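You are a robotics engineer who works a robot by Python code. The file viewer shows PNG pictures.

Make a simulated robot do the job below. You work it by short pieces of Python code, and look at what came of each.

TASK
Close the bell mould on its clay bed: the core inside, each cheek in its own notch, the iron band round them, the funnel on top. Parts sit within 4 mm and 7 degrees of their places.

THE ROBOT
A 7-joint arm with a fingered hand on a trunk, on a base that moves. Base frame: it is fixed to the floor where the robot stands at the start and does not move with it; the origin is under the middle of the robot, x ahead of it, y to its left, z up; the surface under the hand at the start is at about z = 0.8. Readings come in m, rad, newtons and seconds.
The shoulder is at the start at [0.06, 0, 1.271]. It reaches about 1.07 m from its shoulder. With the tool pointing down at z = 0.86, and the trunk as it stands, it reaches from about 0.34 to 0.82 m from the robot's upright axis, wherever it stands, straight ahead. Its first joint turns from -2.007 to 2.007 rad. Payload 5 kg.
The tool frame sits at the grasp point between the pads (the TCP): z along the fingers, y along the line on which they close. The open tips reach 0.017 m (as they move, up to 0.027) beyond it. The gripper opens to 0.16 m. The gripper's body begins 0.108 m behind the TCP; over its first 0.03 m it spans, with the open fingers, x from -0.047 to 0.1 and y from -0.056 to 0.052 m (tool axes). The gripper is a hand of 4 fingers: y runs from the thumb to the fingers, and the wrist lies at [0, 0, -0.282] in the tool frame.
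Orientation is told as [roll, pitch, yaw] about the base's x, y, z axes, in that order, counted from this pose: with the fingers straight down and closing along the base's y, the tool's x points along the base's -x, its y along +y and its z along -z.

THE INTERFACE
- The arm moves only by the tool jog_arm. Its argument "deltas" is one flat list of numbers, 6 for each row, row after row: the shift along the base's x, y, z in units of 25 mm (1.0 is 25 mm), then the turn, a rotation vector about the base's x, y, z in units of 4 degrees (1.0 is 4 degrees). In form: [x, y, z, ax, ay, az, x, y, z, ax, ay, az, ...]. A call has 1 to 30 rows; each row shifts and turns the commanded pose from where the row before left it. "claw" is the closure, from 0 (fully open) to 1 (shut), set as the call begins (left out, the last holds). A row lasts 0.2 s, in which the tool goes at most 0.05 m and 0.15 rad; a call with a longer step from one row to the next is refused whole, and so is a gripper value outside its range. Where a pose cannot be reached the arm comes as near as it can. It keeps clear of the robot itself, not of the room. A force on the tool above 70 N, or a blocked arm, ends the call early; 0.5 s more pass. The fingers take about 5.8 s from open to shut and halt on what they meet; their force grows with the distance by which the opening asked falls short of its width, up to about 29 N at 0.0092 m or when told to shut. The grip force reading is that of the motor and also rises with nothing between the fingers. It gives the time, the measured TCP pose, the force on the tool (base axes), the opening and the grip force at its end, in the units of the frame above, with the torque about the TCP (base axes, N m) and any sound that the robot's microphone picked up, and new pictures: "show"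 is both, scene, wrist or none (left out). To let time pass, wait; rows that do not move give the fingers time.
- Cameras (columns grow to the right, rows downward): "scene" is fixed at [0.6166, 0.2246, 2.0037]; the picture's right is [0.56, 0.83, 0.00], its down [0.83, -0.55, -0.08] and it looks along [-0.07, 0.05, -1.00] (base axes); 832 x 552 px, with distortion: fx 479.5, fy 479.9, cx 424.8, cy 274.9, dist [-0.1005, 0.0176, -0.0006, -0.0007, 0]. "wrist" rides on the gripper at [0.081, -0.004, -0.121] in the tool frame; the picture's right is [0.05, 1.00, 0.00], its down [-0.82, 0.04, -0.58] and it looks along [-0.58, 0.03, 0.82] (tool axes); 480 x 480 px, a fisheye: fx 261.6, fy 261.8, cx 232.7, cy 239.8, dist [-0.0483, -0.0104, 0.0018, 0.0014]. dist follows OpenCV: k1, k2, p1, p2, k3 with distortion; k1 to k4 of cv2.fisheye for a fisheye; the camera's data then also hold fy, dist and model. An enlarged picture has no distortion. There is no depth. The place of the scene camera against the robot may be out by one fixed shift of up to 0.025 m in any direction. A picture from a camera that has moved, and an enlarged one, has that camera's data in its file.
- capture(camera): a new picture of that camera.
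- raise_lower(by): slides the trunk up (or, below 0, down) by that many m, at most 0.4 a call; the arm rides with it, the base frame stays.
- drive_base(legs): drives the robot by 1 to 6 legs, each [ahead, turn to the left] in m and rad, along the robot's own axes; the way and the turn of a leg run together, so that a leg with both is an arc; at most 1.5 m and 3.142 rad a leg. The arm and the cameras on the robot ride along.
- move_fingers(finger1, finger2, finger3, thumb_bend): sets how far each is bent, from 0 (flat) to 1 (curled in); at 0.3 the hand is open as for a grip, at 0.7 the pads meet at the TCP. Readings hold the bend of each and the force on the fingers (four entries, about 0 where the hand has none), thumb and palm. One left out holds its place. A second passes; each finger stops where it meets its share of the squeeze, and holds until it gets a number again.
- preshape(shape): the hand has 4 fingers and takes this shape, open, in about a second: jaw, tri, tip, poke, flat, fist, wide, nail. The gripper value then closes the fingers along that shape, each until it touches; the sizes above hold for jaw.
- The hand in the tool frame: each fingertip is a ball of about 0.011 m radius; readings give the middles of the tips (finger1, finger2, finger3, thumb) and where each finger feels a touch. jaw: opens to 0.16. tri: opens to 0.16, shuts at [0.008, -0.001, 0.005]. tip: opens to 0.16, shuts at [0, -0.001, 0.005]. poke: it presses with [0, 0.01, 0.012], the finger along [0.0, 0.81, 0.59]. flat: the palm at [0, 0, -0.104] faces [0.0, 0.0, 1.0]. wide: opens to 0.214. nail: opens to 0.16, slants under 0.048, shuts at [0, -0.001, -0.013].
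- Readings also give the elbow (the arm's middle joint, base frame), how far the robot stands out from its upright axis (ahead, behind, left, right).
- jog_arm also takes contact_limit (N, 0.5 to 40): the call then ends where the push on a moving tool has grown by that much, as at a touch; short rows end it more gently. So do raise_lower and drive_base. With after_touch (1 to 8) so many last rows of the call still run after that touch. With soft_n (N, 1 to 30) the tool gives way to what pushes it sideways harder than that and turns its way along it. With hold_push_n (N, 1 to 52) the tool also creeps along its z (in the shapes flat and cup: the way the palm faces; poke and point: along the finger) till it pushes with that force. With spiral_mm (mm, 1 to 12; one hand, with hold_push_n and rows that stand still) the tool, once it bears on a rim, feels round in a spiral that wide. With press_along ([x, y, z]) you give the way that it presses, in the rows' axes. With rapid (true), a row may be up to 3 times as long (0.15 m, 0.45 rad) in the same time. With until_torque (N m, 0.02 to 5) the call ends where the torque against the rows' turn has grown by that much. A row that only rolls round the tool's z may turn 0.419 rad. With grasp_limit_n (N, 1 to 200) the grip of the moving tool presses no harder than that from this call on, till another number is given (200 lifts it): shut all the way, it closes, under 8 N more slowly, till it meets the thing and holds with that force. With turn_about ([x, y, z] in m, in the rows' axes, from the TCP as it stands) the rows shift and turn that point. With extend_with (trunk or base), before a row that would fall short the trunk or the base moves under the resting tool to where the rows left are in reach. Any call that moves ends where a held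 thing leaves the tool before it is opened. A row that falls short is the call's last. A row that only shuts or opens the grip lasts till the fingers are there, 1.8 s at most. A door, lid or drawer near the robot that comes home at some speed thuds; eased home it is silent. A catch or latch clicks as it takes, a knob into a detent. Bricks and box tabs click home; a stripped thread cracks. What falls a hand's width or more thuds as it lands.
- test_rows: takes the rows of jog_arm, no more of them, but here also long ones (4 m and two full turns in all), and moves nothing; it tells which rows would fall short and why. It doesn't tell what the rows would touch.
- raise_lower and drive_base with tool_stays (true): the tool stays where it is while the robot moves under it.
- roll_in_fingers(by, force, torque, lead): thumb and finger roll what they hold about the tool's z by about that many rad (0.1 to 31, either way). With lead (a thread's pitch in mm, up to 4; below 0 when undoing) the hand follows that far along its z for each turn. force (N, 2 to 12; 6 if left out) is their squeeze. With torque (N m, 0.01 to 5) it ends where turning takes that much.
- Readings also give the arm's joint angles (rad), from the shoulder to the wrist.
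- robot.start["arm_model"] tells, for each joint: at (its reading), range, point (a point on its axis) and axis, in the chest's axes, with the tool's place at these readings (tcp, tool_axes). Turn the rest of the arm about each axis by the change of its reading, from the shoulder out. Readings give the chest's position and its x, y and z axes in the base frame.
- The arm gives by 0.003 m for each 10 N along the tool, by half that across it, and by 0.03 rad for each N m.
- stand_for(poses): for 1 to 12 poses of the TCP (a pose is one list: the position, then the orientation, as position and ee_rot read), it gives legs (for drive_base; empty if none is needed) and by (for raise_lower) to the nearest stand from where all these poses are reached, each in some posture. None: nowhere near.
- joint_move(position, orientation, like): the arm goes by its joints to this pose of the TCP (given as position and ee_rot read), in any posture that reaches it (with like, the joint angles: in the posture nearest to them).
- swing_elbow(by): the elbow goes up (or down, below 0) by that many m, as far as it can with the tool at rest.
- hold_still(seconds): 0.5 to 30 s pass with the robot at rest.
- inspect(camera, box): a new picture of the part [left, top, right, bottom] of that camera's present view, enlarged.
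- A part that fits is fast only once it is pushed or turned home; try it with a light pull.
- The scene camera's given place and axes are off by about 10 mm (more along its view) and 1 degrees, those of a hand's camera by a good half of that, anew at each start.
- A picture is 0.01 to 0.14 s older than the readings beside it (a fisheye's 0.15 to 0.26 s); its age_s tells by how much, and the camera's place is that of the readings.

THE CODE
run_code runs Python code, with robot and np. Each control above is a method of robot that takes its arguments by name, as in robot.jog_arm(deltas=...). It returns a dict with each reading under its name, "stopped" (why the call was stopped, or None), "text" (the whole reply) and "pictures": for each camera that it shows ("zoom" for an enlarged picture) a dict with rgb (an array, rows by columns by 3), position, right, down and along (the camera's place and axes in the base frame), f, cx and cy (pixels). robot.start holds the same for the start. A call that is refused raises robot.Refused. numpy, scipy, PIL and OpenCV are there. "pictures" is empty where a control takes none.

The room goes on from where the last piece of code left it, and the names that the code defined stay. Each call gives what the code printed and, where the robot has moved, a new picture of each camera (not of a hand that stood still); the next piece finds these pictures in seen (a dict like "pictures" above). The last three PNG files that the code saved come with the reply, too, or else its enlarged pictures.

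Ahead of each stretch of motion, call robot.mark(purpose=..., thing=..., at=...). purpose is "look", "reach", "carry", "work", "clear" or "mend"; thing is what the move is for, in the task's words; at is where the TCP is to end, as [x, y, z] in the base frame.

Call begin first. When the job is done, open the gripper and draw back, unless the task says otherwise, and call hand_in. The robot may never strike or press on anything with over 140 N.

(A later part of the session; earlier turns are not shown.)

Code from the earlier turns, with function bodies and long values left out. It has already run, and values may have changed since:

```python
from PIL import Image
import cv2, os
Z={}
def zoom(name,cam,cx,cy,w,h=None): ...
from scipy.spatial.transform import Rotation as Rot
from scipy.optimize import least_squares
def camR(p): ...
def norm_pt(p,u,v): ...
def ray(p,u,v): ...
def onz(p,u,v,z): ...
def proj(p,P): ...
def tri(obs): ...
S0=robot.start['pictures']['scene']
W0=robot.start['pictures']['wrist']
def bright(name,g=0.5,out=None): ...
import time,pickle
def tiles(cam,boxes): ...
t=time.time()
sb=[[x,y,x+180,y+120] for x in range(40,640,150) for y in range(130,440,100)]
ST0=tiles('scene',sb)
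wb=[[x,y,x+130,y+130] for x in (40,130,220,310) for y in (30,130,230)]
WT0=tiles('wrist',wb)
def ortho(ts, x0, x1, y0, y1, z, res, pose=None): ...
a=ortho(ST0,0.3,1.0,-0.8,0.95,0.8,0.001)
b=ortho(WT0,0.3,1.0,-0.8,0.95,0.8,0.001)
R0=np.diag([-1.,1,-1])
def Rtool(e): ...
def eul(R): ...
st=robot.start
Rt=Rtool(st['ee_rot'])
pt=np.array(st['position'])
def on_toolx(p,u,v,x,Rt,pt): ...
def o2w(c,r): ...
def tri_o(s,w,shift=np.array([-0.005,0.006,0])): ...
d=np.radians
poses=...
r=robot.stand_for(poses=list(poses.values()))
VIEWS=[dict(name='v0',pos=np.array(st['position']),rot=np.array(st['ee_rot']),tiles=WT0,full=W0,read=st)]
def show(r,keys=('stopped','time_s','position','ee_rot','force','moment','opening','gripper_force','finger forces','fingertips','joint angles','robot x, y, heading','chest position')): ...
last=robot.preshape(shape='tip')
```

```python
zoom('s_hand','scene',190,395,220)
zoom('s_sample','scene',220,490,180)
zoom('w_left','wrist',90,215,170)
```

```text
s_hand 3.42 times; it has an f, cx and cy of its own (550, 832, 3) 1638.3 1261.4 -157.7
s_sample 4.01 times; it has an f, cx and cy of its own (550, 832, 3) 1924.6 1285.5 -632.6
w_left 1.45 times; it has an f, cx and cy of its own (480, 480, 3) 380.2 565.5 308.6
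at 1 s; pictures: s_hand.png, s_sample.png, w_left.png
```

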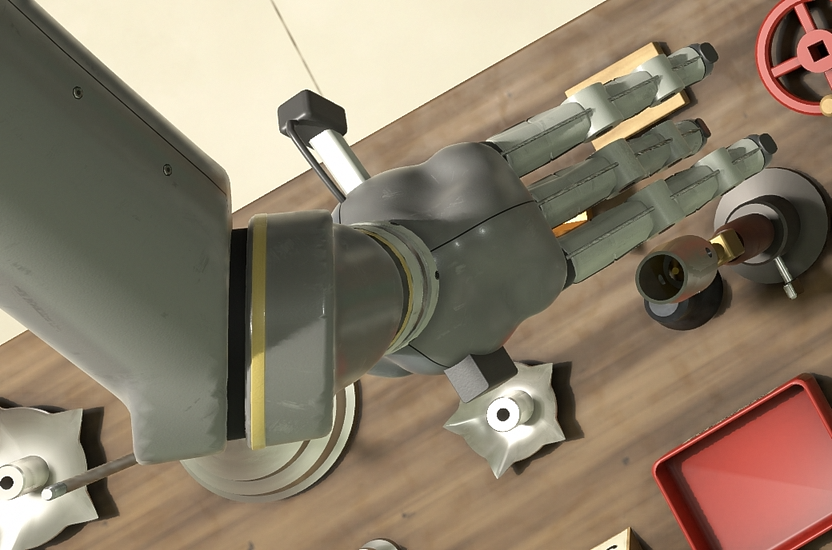

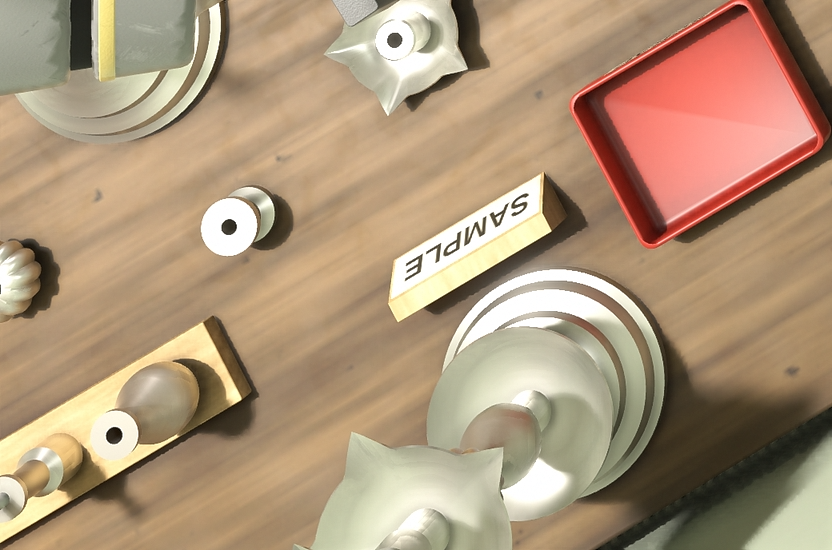

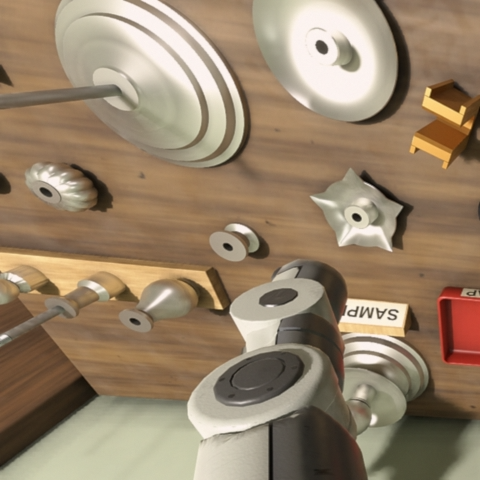

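```python
from scipy.interpolate import BSpline
def hand_spheres(op,shape='tip'):
    S=[]
    def seg(a,b,r0,r1,n=7):
        for t in np.linspace(0,1,n): S.append(list(np.array(a)*(1-t)+np.array(b)*t)+[r0*(1-t)+r1*t])
    yt=op/2+0.011; zt=0.006+0.010*(1-((yt-0.051)/0.04)**2)
    def fing(x,s):
        mid=(x,s*(0.036+0.35*yt),-0.04)
        seg((x,s*0.036,-0.105),mid,0.014,0.014);seg(mid,(x,s*yt,zt),0.014,0.011)
    fing(0,1);fing(0,-1)
    for x in (0.03,-0.03):
        if shape=='tip': seg((x,0.036,-0.105),(x,0.124,-0.0137),0.015,0.011,12)
        else: fing(x,1)
    for x in np.linspace(-0.03,0.03,4):
        for y in np.linspace(-0.036,0.033,4):
            for z in (-0.122,-0.147): S.append([x,y,z,0.021])
    S.append([0.087,-0.004,-0.131,0.02]);seg((0.04,0,-0.15),(0.085,0,-0.14),0.015,0.015,4)
    S.append([-0.058,0,-0.152,0.022])
    seg((0,0,-0.18),(0,0,-0.235),0.04,0.056,3);S.append([0,0,-0.282,0.08])
    return np.array(S)
def sd_cyl(P,x,y,r,zt):
    dr=np.hypot(P[:,0]-x,P[:,1]-y)-r;dz=P[:,2]-zt
    return np.where((dr>0)&(dz>0),np.hypot(dr,dz),np.maximum(dr,dz))
TA=np.radians(-3.8)
def loc(P,x,y):
    c,s=np.cos(TA),np.sin(TA);dx=P[:,0]-x;dy=P[:,1]-y
    return c*dx+s*dy,-s*dx+c*dy
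def sd_box(P,x,y,hx,hy,zt):
    u,v=loc(P,x,y);q=np.stack([abs(u)-hx,abs(v)-hy,P[:,2]-zt],1)
    return np.linalg.norm(np.maximum(q,0),axis=1)+np.minimum(q.max(1),0)
BOARD=dict(x=0.675,y=-0.05,z=0.805,w=0.435,dx=0.18,dz=0.22)
def sd_board(P):
    B=BOARD;u,v=loc(P,B['x'],B['y']);w=P[:,2]-B['z'];L=np.hypot(B['dx'],B['dz'])
    a=np.maximum.reduce([(-u*B['dz']+w*B['dx'])/L,w-B['dz'],u-B['dx']]);b=np.maximum(-v,v-B['w'])
    q=np.stack([a,b],1);return np.linalg.norm(np.maximum(q,0),axis=1)+np.minimum(q.max(1),0)
OBS={'torch':lambda P:sd_cyl(P,0.562,-0.161,0.018,1.025),'cup':lambda P:sd_cyl(P,0.562,-0.161,0.024,0.85),
'orange2':lambda P:sd_cyl(P,0.478,-0.28,0.032,0.87),'tray':lambda P:sd_box(P,0.712,-0.26,0.055,0.067,0.82),
'rod':lambda P:sd_cyl(P,0.465,-0.53,0.006,1.05),'sample':lambda P:sd_cyl(P,0.795,-0.42,0.07,1.12),'board':sd_board,
'finial':lambda P:sd_cyl(P,0.428,-0.2,0.012,0.86),'wheel':lambda P:sd_cyl(P,0.48,-0.065,0.047,0.85),'orange1':lambda P:sd_box(P,0.45,0.162,0.03,0.017,0.87),
'mill':lambda P:sd_box(P,0.52,0.297,0.062,0.078,0.92),'rolls':lambda P:sd_box(P,0.615,0.51,0.1,0.068,0.85),
'wall':lambda P:-loc(P,0.895,-0.13)[0]}
def clearance(poses,op,shape='tip',extra=None,obs=None,top=5):
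    S=hand_spheres(op,shape)
    if extra is not None: S=np.vstack([S,extra])
    res={}
    for i,q in enumerate(poses):
        P=np.array(q[:3])+S[:,:3]@Rtool(q[3:]).T
        for k,f in (obs or OBS).items():
            dd=f(P)-S[:,3];j=dd.argmin()
            if k not in res or dd[j]<res[k][0]: res[k]=(round(float(dd[j]),4),i,S[j,:3].round(3).tolist())
    return sorted(res.items(),key=lambda kv:kv[1][0])[:top]
def path(ctrl,vmax=0.035,wmax=0.12,acc=3,deg=2):
    C=np.array(ctrl,float);k=min(deg,len(C)-1)
    kn=np.r_[np.zeros(k),np.linspace(0,1,len(C)-k+1),np.ones(k)]
    u=np.linspace(0,1,600);Q=BSpline(kn,C,k)(u)
    RR=Rot.from_euler('xyz',Q[:,3:])
    ds=np.maximum(np.linalg.norm(np.diff(Q[:,:3],axis=0),axis=1)/vmax,(RR[1:]*RR[:-1].inv()).magnitude()/wmax)+1e-9
    s=np.r_[0,np.cumsum(ds)];n=1
    while True:
        i=np.arange(n);v=np.minimum(1,np.minimum(i+1,n-i)/acc)
        if v.sum()>=s[-1]: break
        n+=1
    ss=np.r_[0,np.cumsum(v)]/v.sum()*s[-1]
    return np.stack([np.interp(ss,s,Q[:,j]) for j in range(6)],1)
def rows(Q):
    RR=Rot.from_euler('xyz',Q[:,3:])
    return np.hstack([np.diff(Q[:,:3],axis=0)/0.025,(RR[1:]*RR[:-1].inv()).as_rotvec()/np.radians(4)]).round(5).ravel().tolist()
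def P6(x,y,z,yaw,pitch=0,roll=0): return np.array([x,y,z,d(roll),d(pitch),d(yaw)])
CMD=np.array([0.4955,-0.1833,1.050,0,0,0.])
Q=path([CMD,P6(0.50,-0.27,1.07,-25,6),P6(0.565,-0.30,1.02,-94,26),P6(0.565,-0.265,0.92,-94,26)])
print(len(Q));print(clearance(Q,0.16));print(clearance(Q,0.06))
Q2=path([Q[-1],P6(0.565,-0.243,0.87,-94,26),P6(0.565,-0.243,0.835,-94,26)]);print(clearance(Q2,0.06))
print(robot.test_rows(deltas=rows(np.vstack([Q,Q2[1:]])))['text'])
```

```text
19
[('torch', (0.0164, 6, [0.0, 0.091, 0.006])), ('orange2', (0.0336, 18, [0.0, -0.091, 0.006])), ('sample', (0.0703, 16, [-0.03, 0.124, -0.014])), ('finial', (0.0707, 18, [0.0, -0.091, 0.006])), ('tray', (0.0836, 18, [0.0, 0.091, 0.006]))]
[('orange2', (0.0307, 18, [0.0, -0.041, 0.015])), ('torch', (0.0324, 3, [0.0, 0.041, 0.015])), ('sample', (0.0703, 16, [-0.03, 0.124, -0.014])), ('cup', (0.0848, 18, [0.0, -0.041, 0.015])), ('tray', (0.0882, 18, [-0.03, 0.124, -0.014]))]
[('orange2', (-0.0036, 5, [0.0, -0.05, -0.04])), ('tray', (0.0032, 5, [-0.03, 0.124, -0.014])), ('torch', (0.023, 5, [0.087, -0.004, -0.131])), ('cup', (0.0465, 5, [0.0, -0.041, 0.015])), ('sample', (0.0761, 0, [-0.03, 0.124, -0.014]))]
every row is in reach
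fingertips at the last pose, as now bent (base frame): [[0.69, -0.23, 0.861], [0.654, -0.246, 0.829], [0.686, -0.284, 0.835], [0.472, -0.234, 0.831]]
at 1 s; pictures: scene, wrist
```

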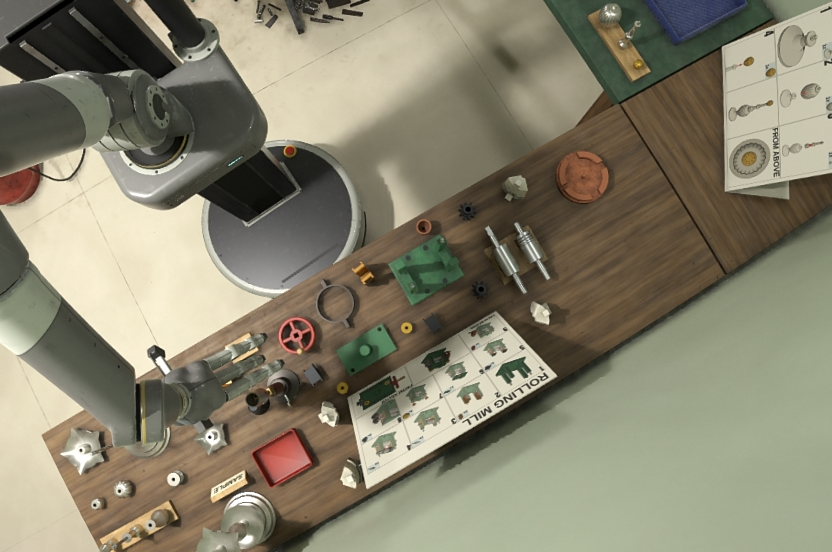

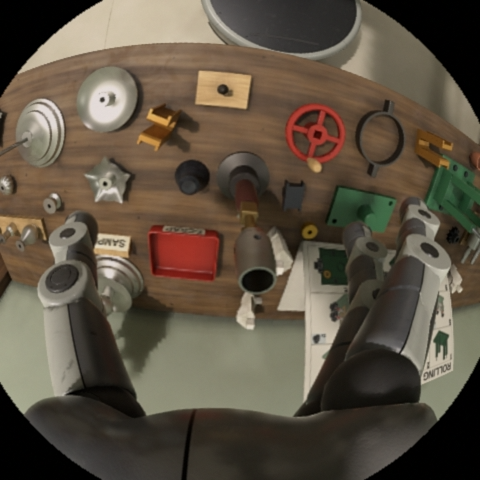

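```python
OBS['orange2']=lambda P:sd_cyl(P,0.472,-0.278,0.03,0.87)
for yaw in range(-290,90,10):
    best=[]
    for pit in range(-30,31,5):
        c=clearance([P6(0.565,-0.243,0.835,yaw,pit)],0.05,top=2);best.append((c[0][1][0],pit,c[0][0],c[1][0],c[1][1][0]))
    print(yaw,max(best))
```

```text
-290 (-0.0021, -5, 'orange2', 'torch', 0.0041)
-280 (-0.0119, 0, 'torch', 'orange2', -0.0112)
-270 (-0.0178, 0, 'orange2', 'torch', -0.0158)
-260 (-0.0167, -30, 'orange2', 'finial', 0.0242)
-250 (-0.0115, 0, 'orange2', 'torch', -0.0078)
-240 (-0.0145, -25, 'orange2', 'cup', 0.0314)
-230 (-0.0123, -30, 'orange2', 'sample', 0.0055)
-220 (-0.0001, -25, 'orange2', 'cup', 0.0198)
-210 (0.0152, -25, 'cup', 'orange2', 0.0165)
-200 (0.0121, -20, 'cup', 'torch', 0.0181)
-190 (0.0081, -30, 'cup', 'torch', 0.0141)
-180 (0.0035, -30, 'cup', 'torch', 0.0085)
-170 (0.0063, 30, 'cup', 'torch', 0.012)
-160 (0.0104, 30, 'cup', 'torch', 0.0164)
-150 (0.0149, 15, 'cup', 'torch', 0.0159)
-140 (0.0198, 15, 'cup', 'torch', 0.0213)
-130 (0.021, 25, 'tray', 'orange2', 0.0228)
-120 (0.0093, 20, 'tray', 'torch', 0.0133)
-110 (0.0066, 20, 'tray', 'torch', 0.0094)
-100 (0.0066, 20, 'tray', 'torch', 0.0073)
-90 (0.0054, 20, 'orange2', 'tray', 0.0066)
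-80 (0.0055, 20, 'orange2', 'tray', 0.0066)
-70 (0.0066, 20, 'tray', 'orange2', 0.0085)
-60 (0.0095, 15, 'tray', 'torch', 0.0099)
-50 (0.0125, 10, 'tray', 'torch', 0.0164)
-40 (0.0163, 20, 'tray', 'torch', 0.0197)
-30 (0.0115, 25, 'torch', 'cup', 0.0152)
-20 (0.0021, 30, 'torch', 'cup', 0.0115)
-10 (-0.0045, -15, 'torch', 'cup', 0.0002)
0 (-0.0032, -5, 'torch', 'cup', 0.0022)
10 (-0.0028, 10, 'torch', 'cup', 0.0021)
20 (-0.0038, -30, 'torch', 'cup', 0.0104)
30 (0.0104, -30, 'torch', 'cup', 0.013)
40 (0.0142, -20, 'torch', 'wheel', 0.0151)
50 (0.0025, -5, 'finial', 'torch', 0.0064)
60 (-0.0068, 0, 'finial', 'torch', 0.0019)
70 (-0.0021, -5, 'orange2', 'torch', 0.0041)
80 (-0.0119, 0, 'torch', 'orange2', -0.0112)
at 1 s; pictures: none, as the robot has not moved
```

```python
Q=path([CMD,P6(0.515,-0.26,1.085,-15,6),P6(0.60,-0.295,1.06,-42,20),P6(0.585,-0.263,0.93,-42,20)])
print(len(Q));print(clearance(Q,0.16));print(clearance(Q,0.12));print(clearance(Q,0.06))
Q2=path([Q[-1],P6(0.565,-0.243,0.87,-42,20),P6(0.565,-0.243,0.835,-42,20)]);print(clearance(Q2,0.06))
print(robot.test_rows(deltas=rows(np.vstack([Q,Q2[1:]])))['text'])
print(Q)
```

```text
13
[('torch', (0.0311, 3, [0.0, 0.091, 0.006])), ('sample', (0.0421, 12, [0.0, 0.0, -0.282])), ('orange2', (0.0577, 12, [0.0, -0.091, 0.006])), ('cup', (0.0876, 12, [0.0, 0.091, 0.006])), ('tray', (0.0947, 12, [0.0, 0.091, 0.006]))]
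[('torch', (0.0248, 3, [0.0, 0.071, 0.014])), ('sample', (0.0421, 12, [0.0, 0.0, -0.282])), ('orange2', (0.0517, 12, [0.0, -0.071, 0.014])), ('cup', (0.0775, 12, [0.0, 0.071, 0.014])), ('tray', (0.0912, 12, [0.0, 0.071, 0.014]))]
[('torch', (0.032, 2, [0.0, 0.041, 0.015])), ('sample', (0.0421, 12, [0.0, 0.0, -0.282])), ('orange2', (0.0585, 12, [0.0, -0.041, 0.015])), ('cup', (0.0768, 12, [0.0, 0.041, 0.015])), ('tray', (0.097, 12, [0.0, 0.041, 0.015]))]
[('tray', (0.0137, 5, [-0.03, 0.124, -0.014])), ('cup', (0.0199, 5, [0.0, 0.041, 0.015])), ('orange2', (0.0212, 5, [0.0, -0.041, 0.015])), ('torch', (0.0222, 5, [0.03, 0.076, -0.064])), ('sample', (0.038, 2, [0.0, 0.0, -0.282]))]
every row is in reach
fingertips at the last pose, as now bent (base frame): [[0.63, -0.134, 0.859], [0.623, -0.174, 0.829], [0.672, -0.172, 0.838], [0.501, -0.31, 0.831]]
[[ 0.4955 -0.1833  1.05    0.      0.      0.    ]
 [ 0.4981 -0.193   1.0543  0.      0.0136 -0.0337]
 [ 0.5041 -0.2114  1.062   0.      0.0423 -0.1029]
 [ 0.5149 -0.2353  1.0704  0.      0.0869 -0.2059]
 [ 0.5276 -0.2546  1.075   0.      0.1335 -0.308 ]
 [ 0.5425 -0.269   1.0755  0.      0.1822 -0.4092]
 [ 0.5596 -0.2784  1.0718  0.      0.233  -0.5092]
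 [ 0.5765 -0.2834  1.0568  0.      0.2847 -0.6089]
 [ 0.5864 -0.2821  1.026   0.      0.3223 -0.6813]
 [ 0.5889 -0.2771  0.9938  0.      0.3394 -0.7144]
 [ 0.5879 -0.2705  0.9617  0.      0.347  -0.7291]
 [ 0.5861 -0.2656  0.9405  0.      0.3489 -0.7326]
 [ 0.585  -0.263   0.93    0.      0.3491 -0.733 ]]
at 1 s; pictures: scene, wrist
```

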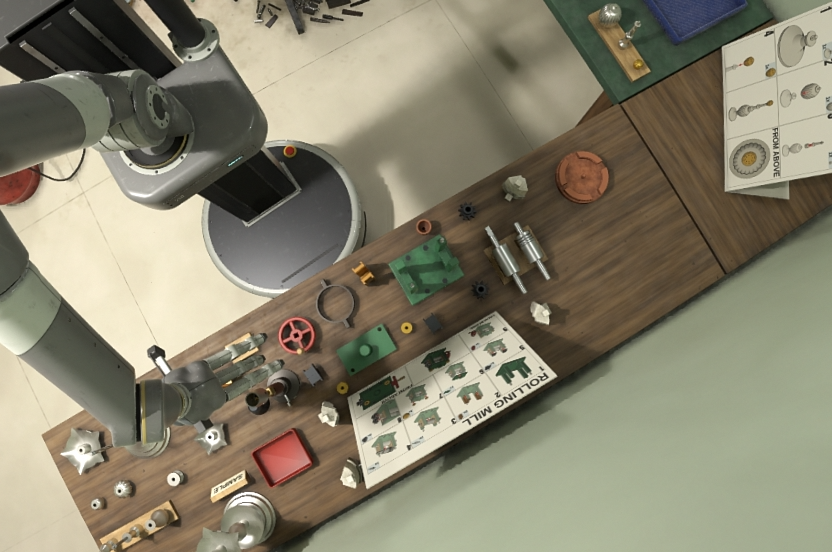

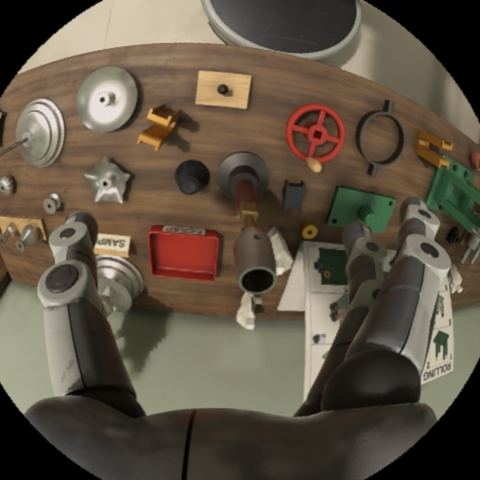

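```python
def go(Q,**kw):
    global CMD,last
    Q=np.array(Q)
    assert np.abs(Q[0]-CMD).max()<1e-6,(Q[0],CMD)
    assert len(Q)<=31,len(Q)
    last=robot.jog_arm(deltas=rows(Q),**kw)
    if last['stopped'] is None: CMD=Q[-1].copy()
    else:
        e=np.array(last['ee_rot']);k=np.linalg.norm(Q[:,:3]-last['position'],axis=1).argmin()
        e[2]+=2*np.pi*np.round((Q[k,5]-e[2])/(2*np.pi));CMD=np.r_[last['position'],e]
    print('CMD',CMD[:3],np.degrees(CMD[3:]),'err mm',(np.array(last['position'])-CMD[:3])*1000,'rot err deg',np.degrees(Rot.from_matrix(Rtool(last['ee_rot'])@Rtool(CMD[3:]).T).as_rotvec()))
    show(last);return last
WB=[[x,y,x+130,y+130] for x in (60,175,290) for y in (50,165,280)]
def grab(name,boxes=WB):
    c=robot.capture(camera='wrist');full=c['pictures']['wrist']
    V=dict(name=name,pos=np.array(last['position']),rot=np.array(last['ee_rot']),tiles=tiles('wrist',boxes),full=full,read=last,cmd=CMD.copy())
    VIEWS.append(V);return V
robot.mark(purpose='reach',thing='core',at=[0.565,-0.243,0.83])
Q=path([CMD,P6(0.515,-0.26,1.085,-15,6),P6(0.595,-0.292,1.065,-42,20),P6(0.587,-0.272,0.985,-42,20)])
print(clearance(Q,0.12))
go(Q,claw=0.62)
V=grab('v1')
Image.fromarray(ortho(V['tiles'],0.3,1.0,-0.7,0.2,0.8,0.001)).save('o1.png')
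```

```text
[('torch', (0.0254, 3, [0.0, 0.071, 0.014])), ('sample', (0.0561, 10, [-0.058, 0.0, -0.152])), ('orange2', (0.1018, 11, [0.0, -0.071, 0.014])), ('cup', (0.1272, 11, [0.0, 0.071, 0.014])), ('wall', (0.1409, 9, [0.0, 0.0, -0.282]))]
CMD [ 0.587 -0.272  0.985] [  0.  20. -42.] err mm [-1.3  1.3 -0.3] rot err deg [-0.1577 -0.0943 -0.1502]
stopped None
time_s 3.7
position [0.5857, -0.2707, 0.9847]
ee_rot [-0.001, 0.346, -0.736]
force [0.4, 0.6, 0.4]
moment [0.02, 0.0, 0.0]
opening 0.0603
gripper_force 0.0
finger forces [0.0, 0.1, 0.1, 0.0, 0.0, 0.0]
fingertips [[0.0299, 0.1231, -0.013], [0.0003, 0.0411, 0.0058], [-0.0295, 0.1232, -0.0134], [0.0007, -0.0411, 0.0045]]
joint angles [0.492, 0.99, -0.033, 1.211, -0.342, 1.525, -1.845]
robot x, y, heading [0.002, -0.0002, -0.001]
chest position [-0.0003, 0.0005, 1.2698]
EXTRA joints allow a turn about the tool's z of [6.109, -1.396]
at 4 s; pictures: scene, wrist, o1.png
```

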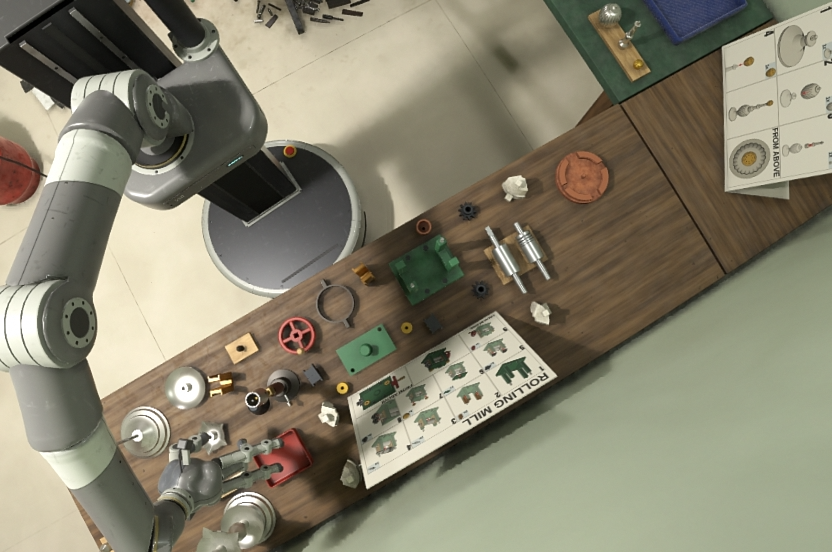

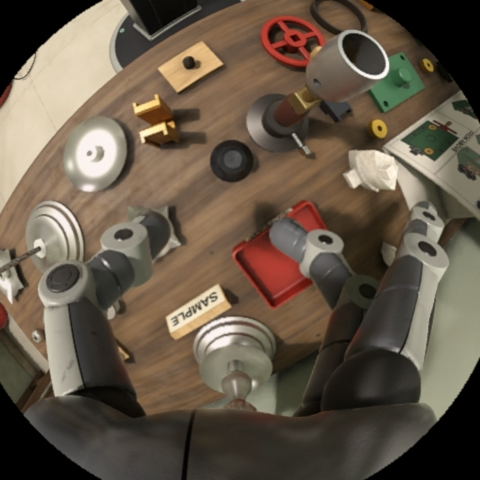

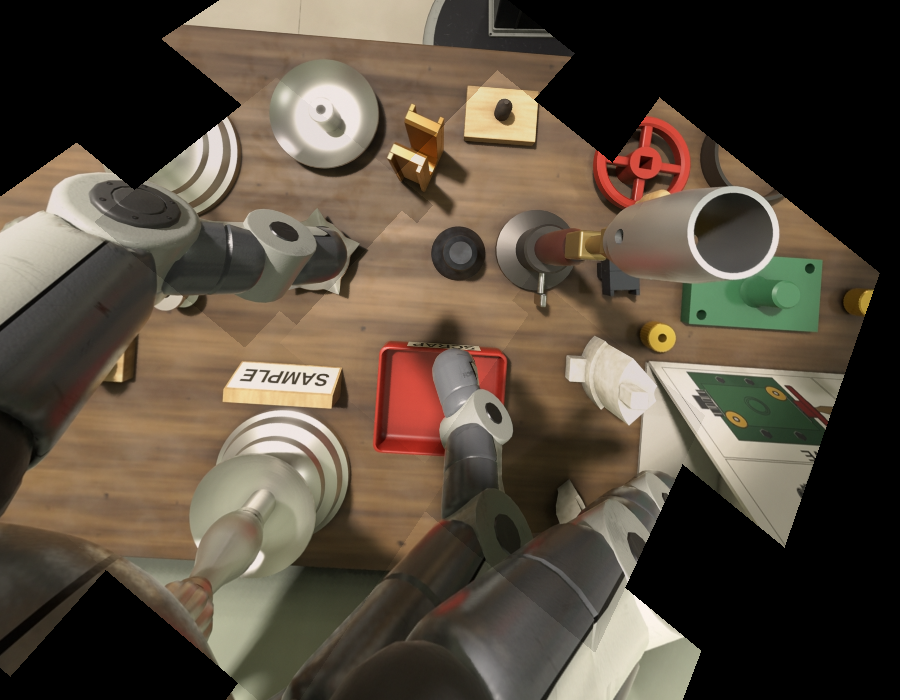

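```python
ST1=tiles('scene',[[x,y,x+150,y+100] for x in (130,250) for y in (280,360)])
# nominal hand-eye from the camera data
def nomHE(V):
    Rt=Rtool(V['rot']);return Rt.T@(V['full']['position']-V['pos']),Rt.T@camR(V['full'])
for V in VIEWS:
    a,b=nomHE(V);print(a,Rot.from_matrix(b).as_rotvec())
def woodmask(img):
    f=cv2.GaussianBlur(img,(0,0),1.0).astype(np.float32)+1
    rg=f[...,0]/f[...,1];gb=f[...,1]/f[...,2]
    g=np.log(f.mean(2));gm=np.hypot(cv2.Sobel(g,cv2.CV_32F,1,0),cv2.Sobel(g,cv2.CV_32F,0,1))/8
    m=(rg>1.1)&(rg<1.45)&(gb>1.1)&(gb<1.62)&(f[...,0]>45)&(f[...,0]<215)&(gm<0.07)
    return cv2.erode(m.astype(np.uint8),np.ones((5,5),np.uint8))
def feat_ortho(ts,box,z,res,pose):
    x0,x1,y0,y1=box;F=None
    for p in sorted(ts,key=lambda p:p['f']):
        img=ortho([p],x0,x1,y0,y1,z,res,pose);m=woodmask(img).astype(np.float32)
        if F is None: F=np.zeros(m.shape,np.float32);M=np.zeros(m.shape,np.float32)
        if m.sum()<100: continue
        g=np.log(img[...,0].astype(np.float32)+img[...,1]+2)
        def bl(s): return cv2.GaussianBlur(g*m,(0,0),s)/(cv2.GaussianBlur(m,(0,0),s)+1e-4)
        h=np.clip(bl(1.0)-bl(5.0),-0.12,0.12)
        F[m>0]=h[m>0];M[m>0]=1
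    return F,M
BOX=(0.33,0.95,-0.7,0.95)
Fs,Ms=feat_ortho(ST0+ST1,BOX,0.79,0.001,None)
F0,M0=feat_ortho(VIEWS[0]['tiles'],BOX,0.79,0.001,None)
F1,M1=feat_ortho(VIEWS[1]['tiles'],BOX,0.79,0.001,None)
Image.fromarray(np.vstack([np.clip(128+F*1000,0,255)[:,:1000]*M[:,:1000] for F,M in ((Fs,Ms),(F0,M0),(F1,M1))]).astype(np.uint8)).save('f.png')
V=VIEWS[1];Rt=Rtool(V['rot'])
for n,uv,x in [('f2 dip',(324,240),.012),('f2 pip',(366,291),.013),('th dip',(124,233),.012),('th pip',(62,277),.013),('f1 dip',(429,212),.042),('f1 pip',(428,248),.043)]:
    print(n,on_toolx(V['full'],*uv,x,Rt,V['pos']))
print(proj(V['full'],[V['pos']+Rt@np.array(f) for f in V['read']['fingertips']]))
```

```text
[ 0.0812 -0.0033 -0.1213] [-0.491  -0.4648  1.4684]
[ 0.0782 -0.0044 -0.122 ] [-0.489  -0.4659  1.465 ]
f2 dip [ 0.012   0.0426 -0.0249]
f2 pip [ 0.013  0.051 -0.06 ]
th dip [ 0.012  -0.0522 -0.0265]
th pip [ 0.013  -0.0695 -0.0606]
f1 dip [ 0.042   0.0848 -0.0425]
f1 pip [ 0.043   0.0589 -0.0718]
[[434.5699 211.0844]
 [302.6956 226.1427]
 [401.6394 282.7486]
 [162.6006 220.2103]]
at 4 s; pictures: f.png
```

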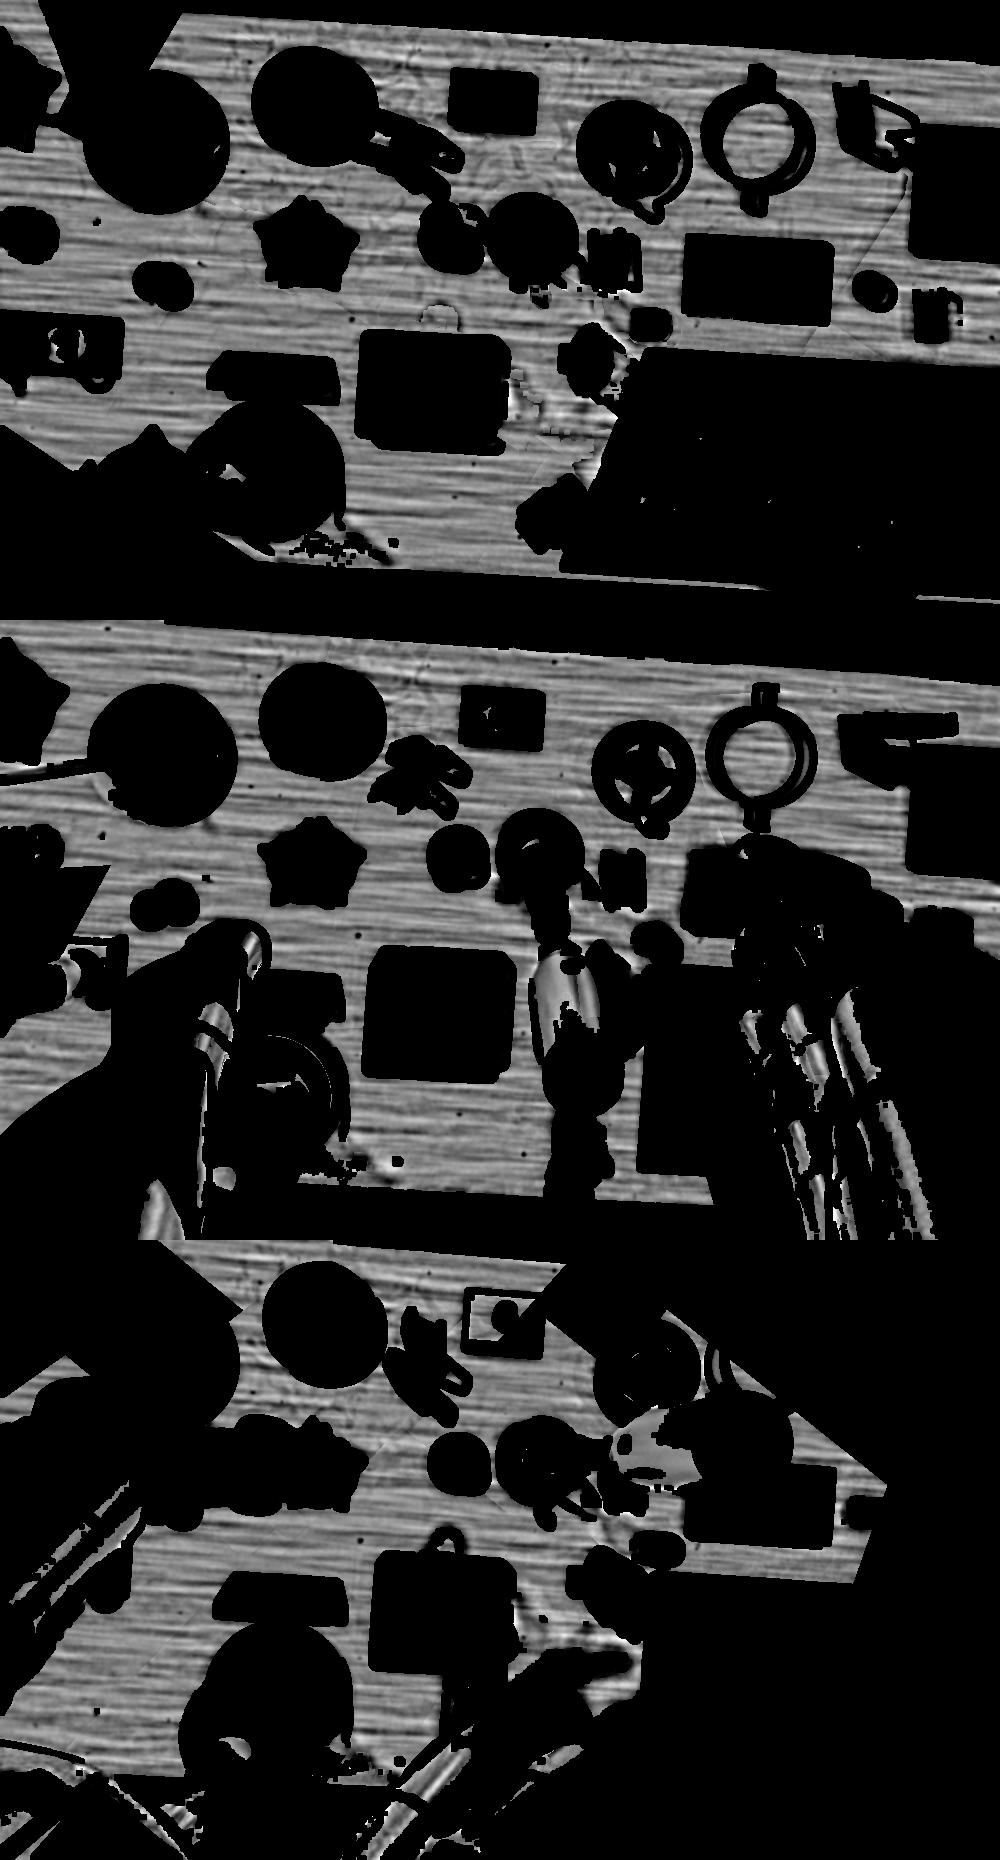

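```python
def match(Fa,Ma,Fb,Mb,half=20,step=20,rad=22,minc=0.6):
    out=[];H,W=Fa.shape
    for r in range(half+rad,H-half-rad,step):
        for c in range(half+rad,W-half-rad,step):
            m=Ma[r-half:r+half+1,c-half:c+half+1]
            if m.mean()<0.6: continue
            mb=Mb[r-half-rad:r+half+rad+1,c-half-rad:c+half+rad+1]
            if mb.mean()<0.3: continue
            t=Fa[r-half:r+half+1,c-half:c+half+1]*m;s=Fb[r-half-rad:r+half+rad+1,c-half-rad:c+half+rad+1]*mb
            cc=lambda a,b:cv2.matchTemplate(a,b,cv2.TM_CCORR)
            n=cc(mb,m);C=cc(s,t)/np.sqrt(np.maximum(cc(s*s,m)*cc(mb,t*t),1e-12));C[n<0.45*m.size]=-1
            i,j=np.unravel_index(C.argmax(),C.shape)
            if C[i,j]<minc or min(i,j)<1 or max(i,j)>2*rad-1 or C[i-1:i+2,j-1:j+2].min()<-0.9: continue
            g=np.array([C[i+1,j]-C[i-1,j],C[i,j+1]-C[i,j-1]])/2
            hxy=(C[i+1,j+1]-C[i+1,j-1]-C[i-1,j+1]+C[i-1,j-1])/4
            Hs=-np.array([[C[i+1,j]-2*C[i,j]+C[i-1,j],hxy],[hxy,C[i,j+1]-2*C[i,j]+C[i,j-1]]],float)
            if np.linalg.eigvalsh(Hs).min()<=1e-4: continue
            dl=np.linalg.solve(Hs,g)
            if np.abs(dl).max()>1.5: continue
            cov=np.linalg.inv(Hs)*(1.02-C[i,j])*0.1+np.eye(2)*0.15**2
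            out.append((r,c,r+i-rad+dl[0],c+j-rad+dl[1],np.linalg.cholesky(np.linalg.inv(cov)).T,C[i,j]))
    return out
CAL=dict(he=np.zeros(6),sc=np.zeros(6),zt=0.79,eps={})
HE_T=np.array([0.081,-0.004,-0.121]);HE_R=Rot.from_rotvec([-0.490,-0.4653,1.4667]).as_matrix()
def rv(v): return Rot.from_rotvec(v).as_matrix()
def tool_prior(V):
    # mean of the pose reading and the pose implied by the camera's data
    R1=Rtool(V['rot']);R2=camR(V['full'])@HE_R.T
    Rm=rv(Rot.from_matrix(R2@R1.T).as_rotvec()/2)@R1
    return (V['pos']+V['full']['position']-R2@HE_T)/2,Rm
def tool_pose(V,C=None):
    C=C or CAL
    if 'prior' not in V: V['prior']=tool_prior(V)
    p,R=V['prior'];e=C['eps'].get(V['name'],np.zeros(6));return p+e[:3],rv(e[3:])@R
def cam_pose(V,C=None):
    C=C or CAL
    if V=='scene': return S0['position']+C['sc'][:3],rv(C['sc'][3:])@camR(S0)
    p,R=tool_pose(V,C);return p+R@(HE_T+C['he'][:3]),R@rv(C['he'][3:])@HE_R
def getV(n): return 'scene' if n=='scene' else [V for V in VIEWS if V['name']==n][-1]
MATCH={}
STALL=ST0+ST1
def match_pair(a,b,box,rad=22,minc=0.6):
    P=[cam_pose(getV(n)) for n in (a,b)]
    FM=[feat_ortho(STALL if n=='scene' else getV(n)['tiles'],box,CAL['zt'],0.001,p) for n,p in zip((a,b),P)]
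    m=match(*FM[0],*FM[1],rad=rad,minc=minc)
    if not m: print(a,b,'none');return
    A=np.array([[x[0],x[1],x[2],x[3]] for x in m],float)
    def dirs(rc,p):
        X=np.c_[box[0]+rc[:,0]*0.001,box[2]+rc[:,1]*0.001,np.full(len(rc),CAL['zt'])];return (X-p[0])@p[1]
    MATCH[(a,b)]=(dirs(A[:,:2],P[0]),dirs(A[:,2:],P[1]),np.array([x[4] for x in m]))
    print(a,b,len(m),'median shift',np.median(A[:,2:]-A[:,:2],0))
EXTRA=[]
def solve(verbose=True,fs=2.0):
    names=sorted({n for k in MATCH for n in k if n!='scene'})
    def unpack(x): return dict(he=x[:6],sc=x[6:12],zt=x[12],eps={n:x[13+6*i:19+6*i] for i,n in enumerate(names)})
    def mres(C):
        poses={n:cam_pose(getV(n),C) for n in names+['scene']};R={}
        for (a,b),(da,db,L) in MATCH.items():
            X=[]
            for n,dd in ((a,da),(b,db)):
                o,Rm=poses[n];w=dd@Rm.T;X.append(o[:2]+w[:,:2]*((C['zt']-o[2])/w[:,2])[:,None])
            R[(a,b)]=np.einsum('nij,nj->ni',L,(X[0]-X[1])*1000)
        return R
    def f(x,fs):
        C=unpack(x);r=[]
        for e in mres(C).values():
            n2=(e**2).sum(1)+1e-12;r.append((e*np.sqrt(fs*fs*np.log1p(n2/fs/fs)/n2)[:,None]).ravel()*0.5)
        r.append(C['he']/np.r_[[0.004]*3,[0.007]*3]);r.append(C['sc']/np.r_[[0.018]*3,[0.012]*3]);r.append([(C['zt']-0.8)/0.03])
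        for n in names: r.append(C['eps'][n]/getV(n).get('sig',np.r_[[0.0005]*3,[0.0012]*3]))
        for g in EXTRA: r.append(np.ravel(g(C)))
        return np.concatenate(r)
    x=np.r_[CAL['he'],CAL['sc'],CAL['zt'],np.concatenate([CAL['eps'].get(n,np.zeros(6)) for n in names])]
    for s in (10,fs):
        sol=least_squares(f,x,args=(s,),x_scale=0.001,diff_step=None,max_nfev=40);x=sol.x
    CAL.update(unpack(x));sd=np.sqrt(np.diag(np.linalg.inv(sol.jac.T@sol.jac)))
    if verbose:
        print('he',CAL['he']*1000,'+-',sd[:6]*1000);print('sc',CAL['sc']*1000,'+-',sd[6:12]*1000);print('zt',CAL['zt'],sd[12])
        for n in names: print(n,(CAL['eps'][n]*1000).round(2))
        print({k:(len(e),round(float(np.median(np.linalg.norm(e,axis=1))),2)) for k,e in mres(CAL).items()})
BX=(0.28,0.95,-0.8,0.6)
for rad in (22,6):
    match_pair('v0','scene',BX,rad);match_pair('v1','scene',BX,rad);match_pair('v0','v1',BX,rad);solve()
```

```text
v0 scene 389 median shift [ 3.8504 -4.8172]
v1 scene 208 median shift [19.3549 -9.6585]
v0 v1 159 median shift [-15.1088   3.3636]
he [  3.0812   3.5235  -1.8173 -16.1381   8.9679  -0.4878] +- [1.1995 2.6792 3.5731 1.1051 0.9841 3.6978]
sc [ -8.6235 -23.0114 -27.9392  18.219    4.0779 -11.3539] +- [ 3.7093  6.4357 10.1771  1.2165  1.4062  3.7486]
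zt 0.8042838588558452 0.004684454181658367
v0 [-0.01  0.13 -0.33  1.64 -0.7  -3.19]
v1 [ 0.02 -0.11  0.35  0.6   0.74  3.39]
{('v0', 'scene'): (389, 0.65), ('v1', 'scene'): (208, 0.56), ('v0', 'v1'): (159, 0.59)}
v0 scene 356 median shift [-0.0113 -0.0861]
v1 scene 202 median shift [-0.0112 -0.0516]
v0 v1 143 median shift [ 0.0114 -0.0322]
he [  3.0065   4.3975  -2.1013 -16.2628   8.7237  -0.2173] +- [1.2016 2.6794 3.573  1.0988 0.972  3.7081]
sc [ -8.087  -20.2369 -23.3996  18.2349   3.4764 -11.6892] +- [ 3.7107  6.4127 10.1818  1.1163  1.3621  3.764 ]
zt 0.8028491539517304 0.004685881429045826
v0 [-0.04  0.11 -0.27  1.5  -0.69 -3.21]
v1 [ 0.04 -0.1   0.29  0.68  0.64  3.36]
{('v0', 'scene'): (356, 0.59), ('v1', 'scene'): (202, 0.51), ('v0', 'v1'): (143, 0.5)}
at 4 s; pictures: none, as the robot has not moved
```

```python
def fix(p,V,C=None):
    o,R=cam_pose(V,C);q=dict(p);q['position']=o;q['right'],q['down'],q['along']=R.T;return q
def sphere_outline(p,c,r,n=60):
    o=p['position'];a=c-o;D=np.linalg.norm(a);a=a/D;u=np.cross(a,[0.3,0.5,0.1]);u/=np.linalg.norm(u);v=np.cross(a,u)
    t=np.linspace(0,2*np.pi,n)[:,None];return c-a*r*r/D+r*np.sqrt(1-r*r/D/D)*(np.cos(t)*u+np.sin(t)*v)
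def circle(c,r,n=80,R=np.eye(3)):
    t=np.linspace(0,2*np.pi,n);return np.array(c)+np.c_[r*np.cos(t),r*np.sin(t),0*t]@R.T
def overlay(p,curves,out,s=2,g=1.0,cols=None):
    a=((p['rgb']/255.)**g*255).astype(np.uint8);a=cv2.resize(a,None,fx=s,fy=s,interpolation=cv2.INTER_CUBIC)
    for i,cu in enumerate(curves):
        uv=(proj(p,cu)+0.5)*s-0.5;col=cols[i] if cols else (0,255,0)
        if np.abs(uv).max()>1e5: continue
        if len(uv)==1: cv2.drawMarker(a,tuple(np.round(uv[0]).astype(int).tolist()),col,cv2.MARKER_CROSS,12,1)
        else: cv2.polylines(a,[np.round(uv*16).astype(np.int32)],False,col,1,cv2.LINE_AA,4)
    if out: Image.fromarray(a).save(out)
    return a
V=VIEWS[1]
p=zoom('v1_tips','wrist',232,222,200)
tp,tR=tool_pose(V);q=fix(p,V)
overlay(q,[sphere_outline(q,tp+tR@np.array(f),0.011) for f in ([0,0.0411,0.0058],[0,-0.0413,0.0045])],'a.png',g=0.7)
p=zoom('v1_core','wrist',232,160,70);q=fix(p,V)
overlay(q,[],'b.png',g=0.5)
```

```text
v1_tips 2.06 times; it has an f, cx and cy of its own (480, 480, 3) 539.7 241.8 287.3
v1_core 6.01 times; it has an f, cx and cy of its own (480, 480, 3) 1571.8 244.3 751.6
at 4 s; pictures: a.png, v1_core.png, b.png
```

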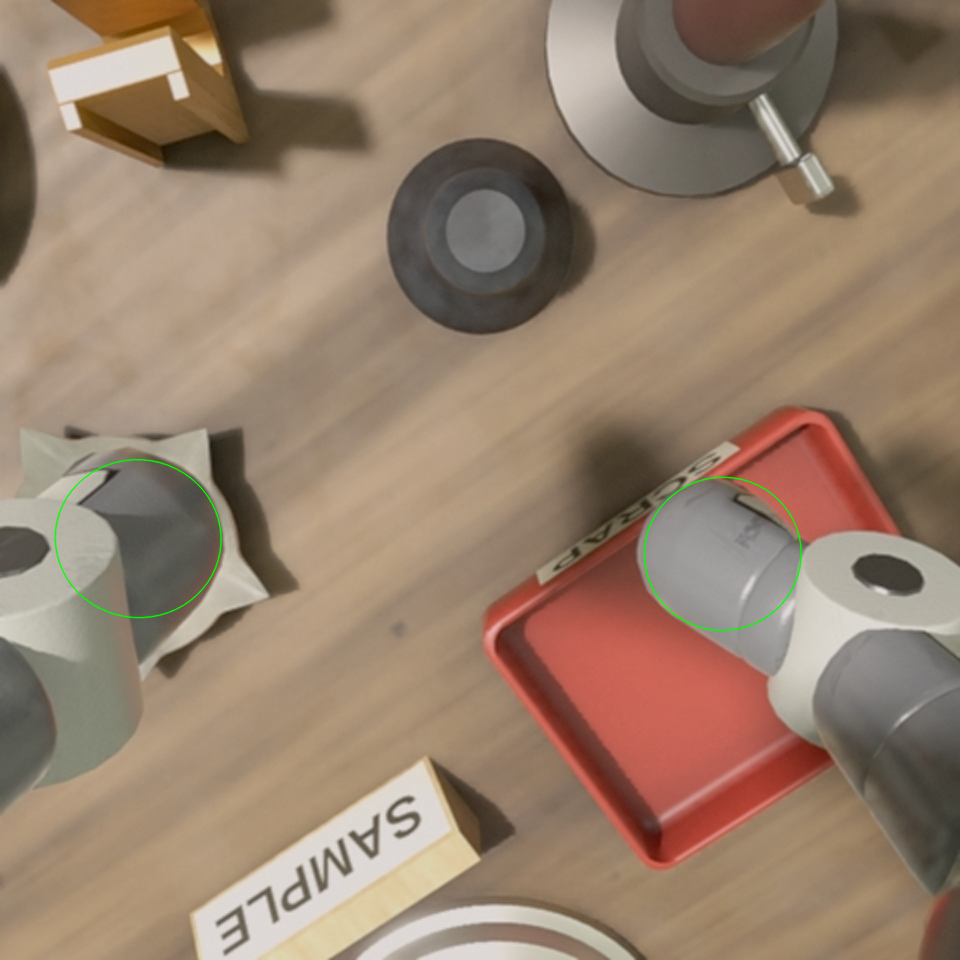

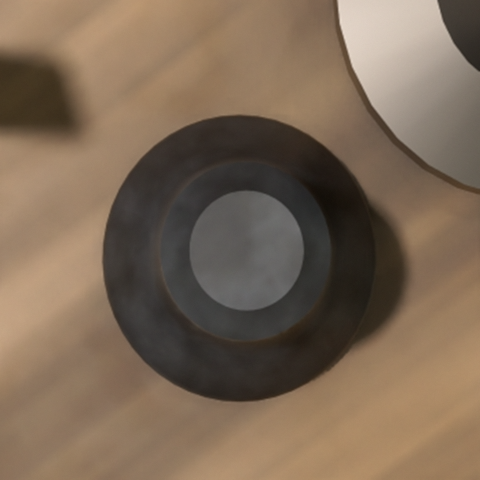

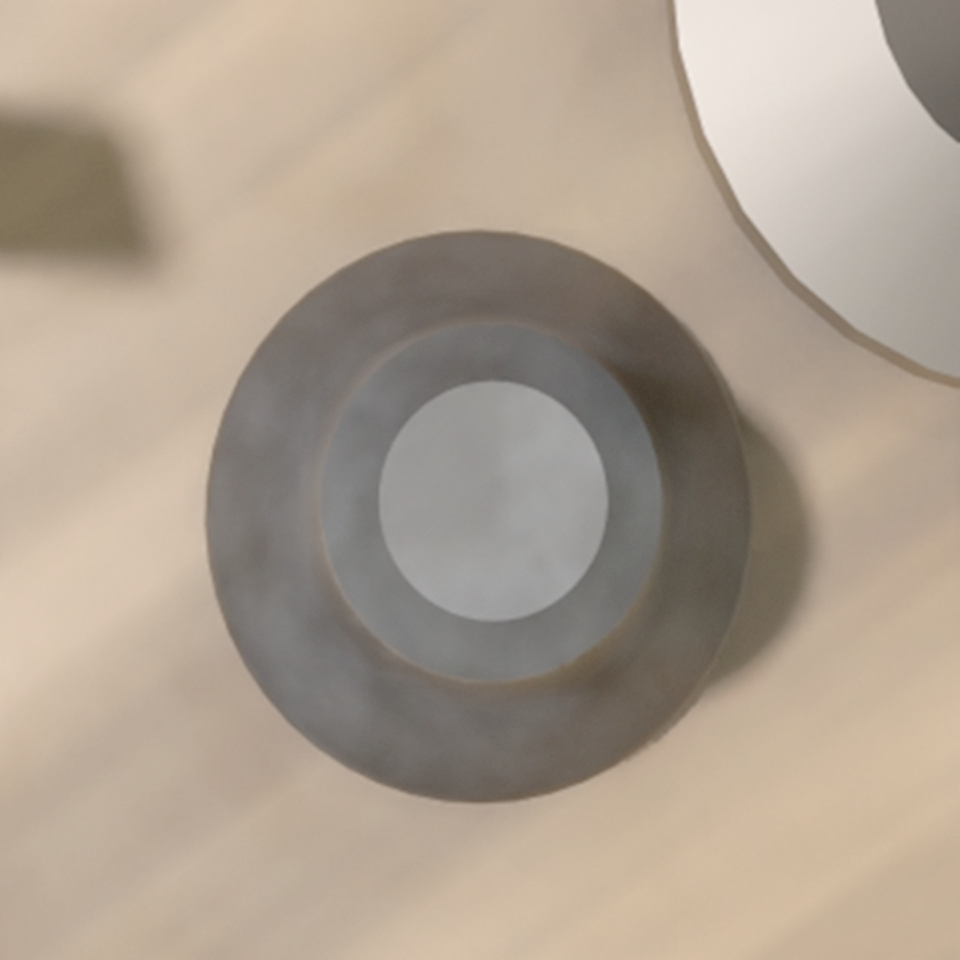

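```python
def h2(pts): return [((u+0.5)/2-0.5,(v+0.5)/2-0.5) for u,v in pts]
def fit_circles(obs,x0):
    # obs: list of (pic, index of circle, points); x0=[x,y,(z,r)*]
    def f(x):
        r=[]
        for p,k,pts in obs:
            for u,v in pts: r.append(np.hypot(*(onz(p,u,v,x[2+2*k])[:2]-x[:2]))-x[3+2*k])
        return np.array(r)*1000
    s=least_squares(f,x0,x_scale=0.001);print('rms mm',np.sqrt(np.mean(s.fun**2)));return s.x
a=fix(Z['w_core2'],VIEWS[0]);b=fix(Z['v1_core'],VIEWS[1])
print(fit_circles([(a,0,h2([(480,228),(249,445),(762,510),(300,600),(690,310),(300,310)])),(a,1,h2([(450,467),(313,595),(618,625),(478,754)])),(a,2,h2([(450,540),(357,628),(561,640),(466,729)])),
 (b,0,h2([(480,230),(206,516),(750,516),(480,803)])),(b,1,h2([(492,324),(323,503),(661,503),(492,680)])),(b,2,h2([(493,381),(379,501),(607,501),(493,621)]))],[0.56,-0.24,0.8,0.027,0.84,0.015,0.845,0.01]))
c=fix(Z['v1_tips'],VIEWS[1]);w=fix(Z['w_left'],VIEWS[0])
print('orange corner',tri([(c,*h2([(181,88)])[0]),(w,445,165)]))
print('orange corner',tri([(c,*h2([(71,118)])[0]),(w,412,151)]))
sc=lambda p:fix(p,'scene')
print('nozzle',tri([(sc(Z['core']),321,315),(fix(Z['w_ch'],VIEWS[0]),201,243),(fix(VIEWS[1]['full'],VIEWS[1]),362,54)]))
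print('tray corner',tri([(c,*h2([(487,615)])[0]),(sc(Z['s_sample']),571,103)]))
```

```text
rms mm 0.13769450849073345
[ 0.5547 -0.2304  0.802   0.0272  0.8382  0.015   0.8436  0.0099]
orange corner (array([ 0.4906, -0.2646,  0.8747]), [0.00011263082150859354, 0.00011263082150860254])
orange corner (array([ 0.4809, -0.2866,  0.8775]), [3.531127077826501e-06, 3.5311270778722693e-06])
nozzle (array([ 0.5515, -0.1544,  1.0259]), [0.00019217925629756626, 0.0007968250957083194, 0.0006994214995596509])
tray corner (array([ 0.641 , -0.3   ,  0.8255]), [0.003767334125816328, 0.0037673341258159182])
at 4 s; pictures: none, as the robot has not moved
```

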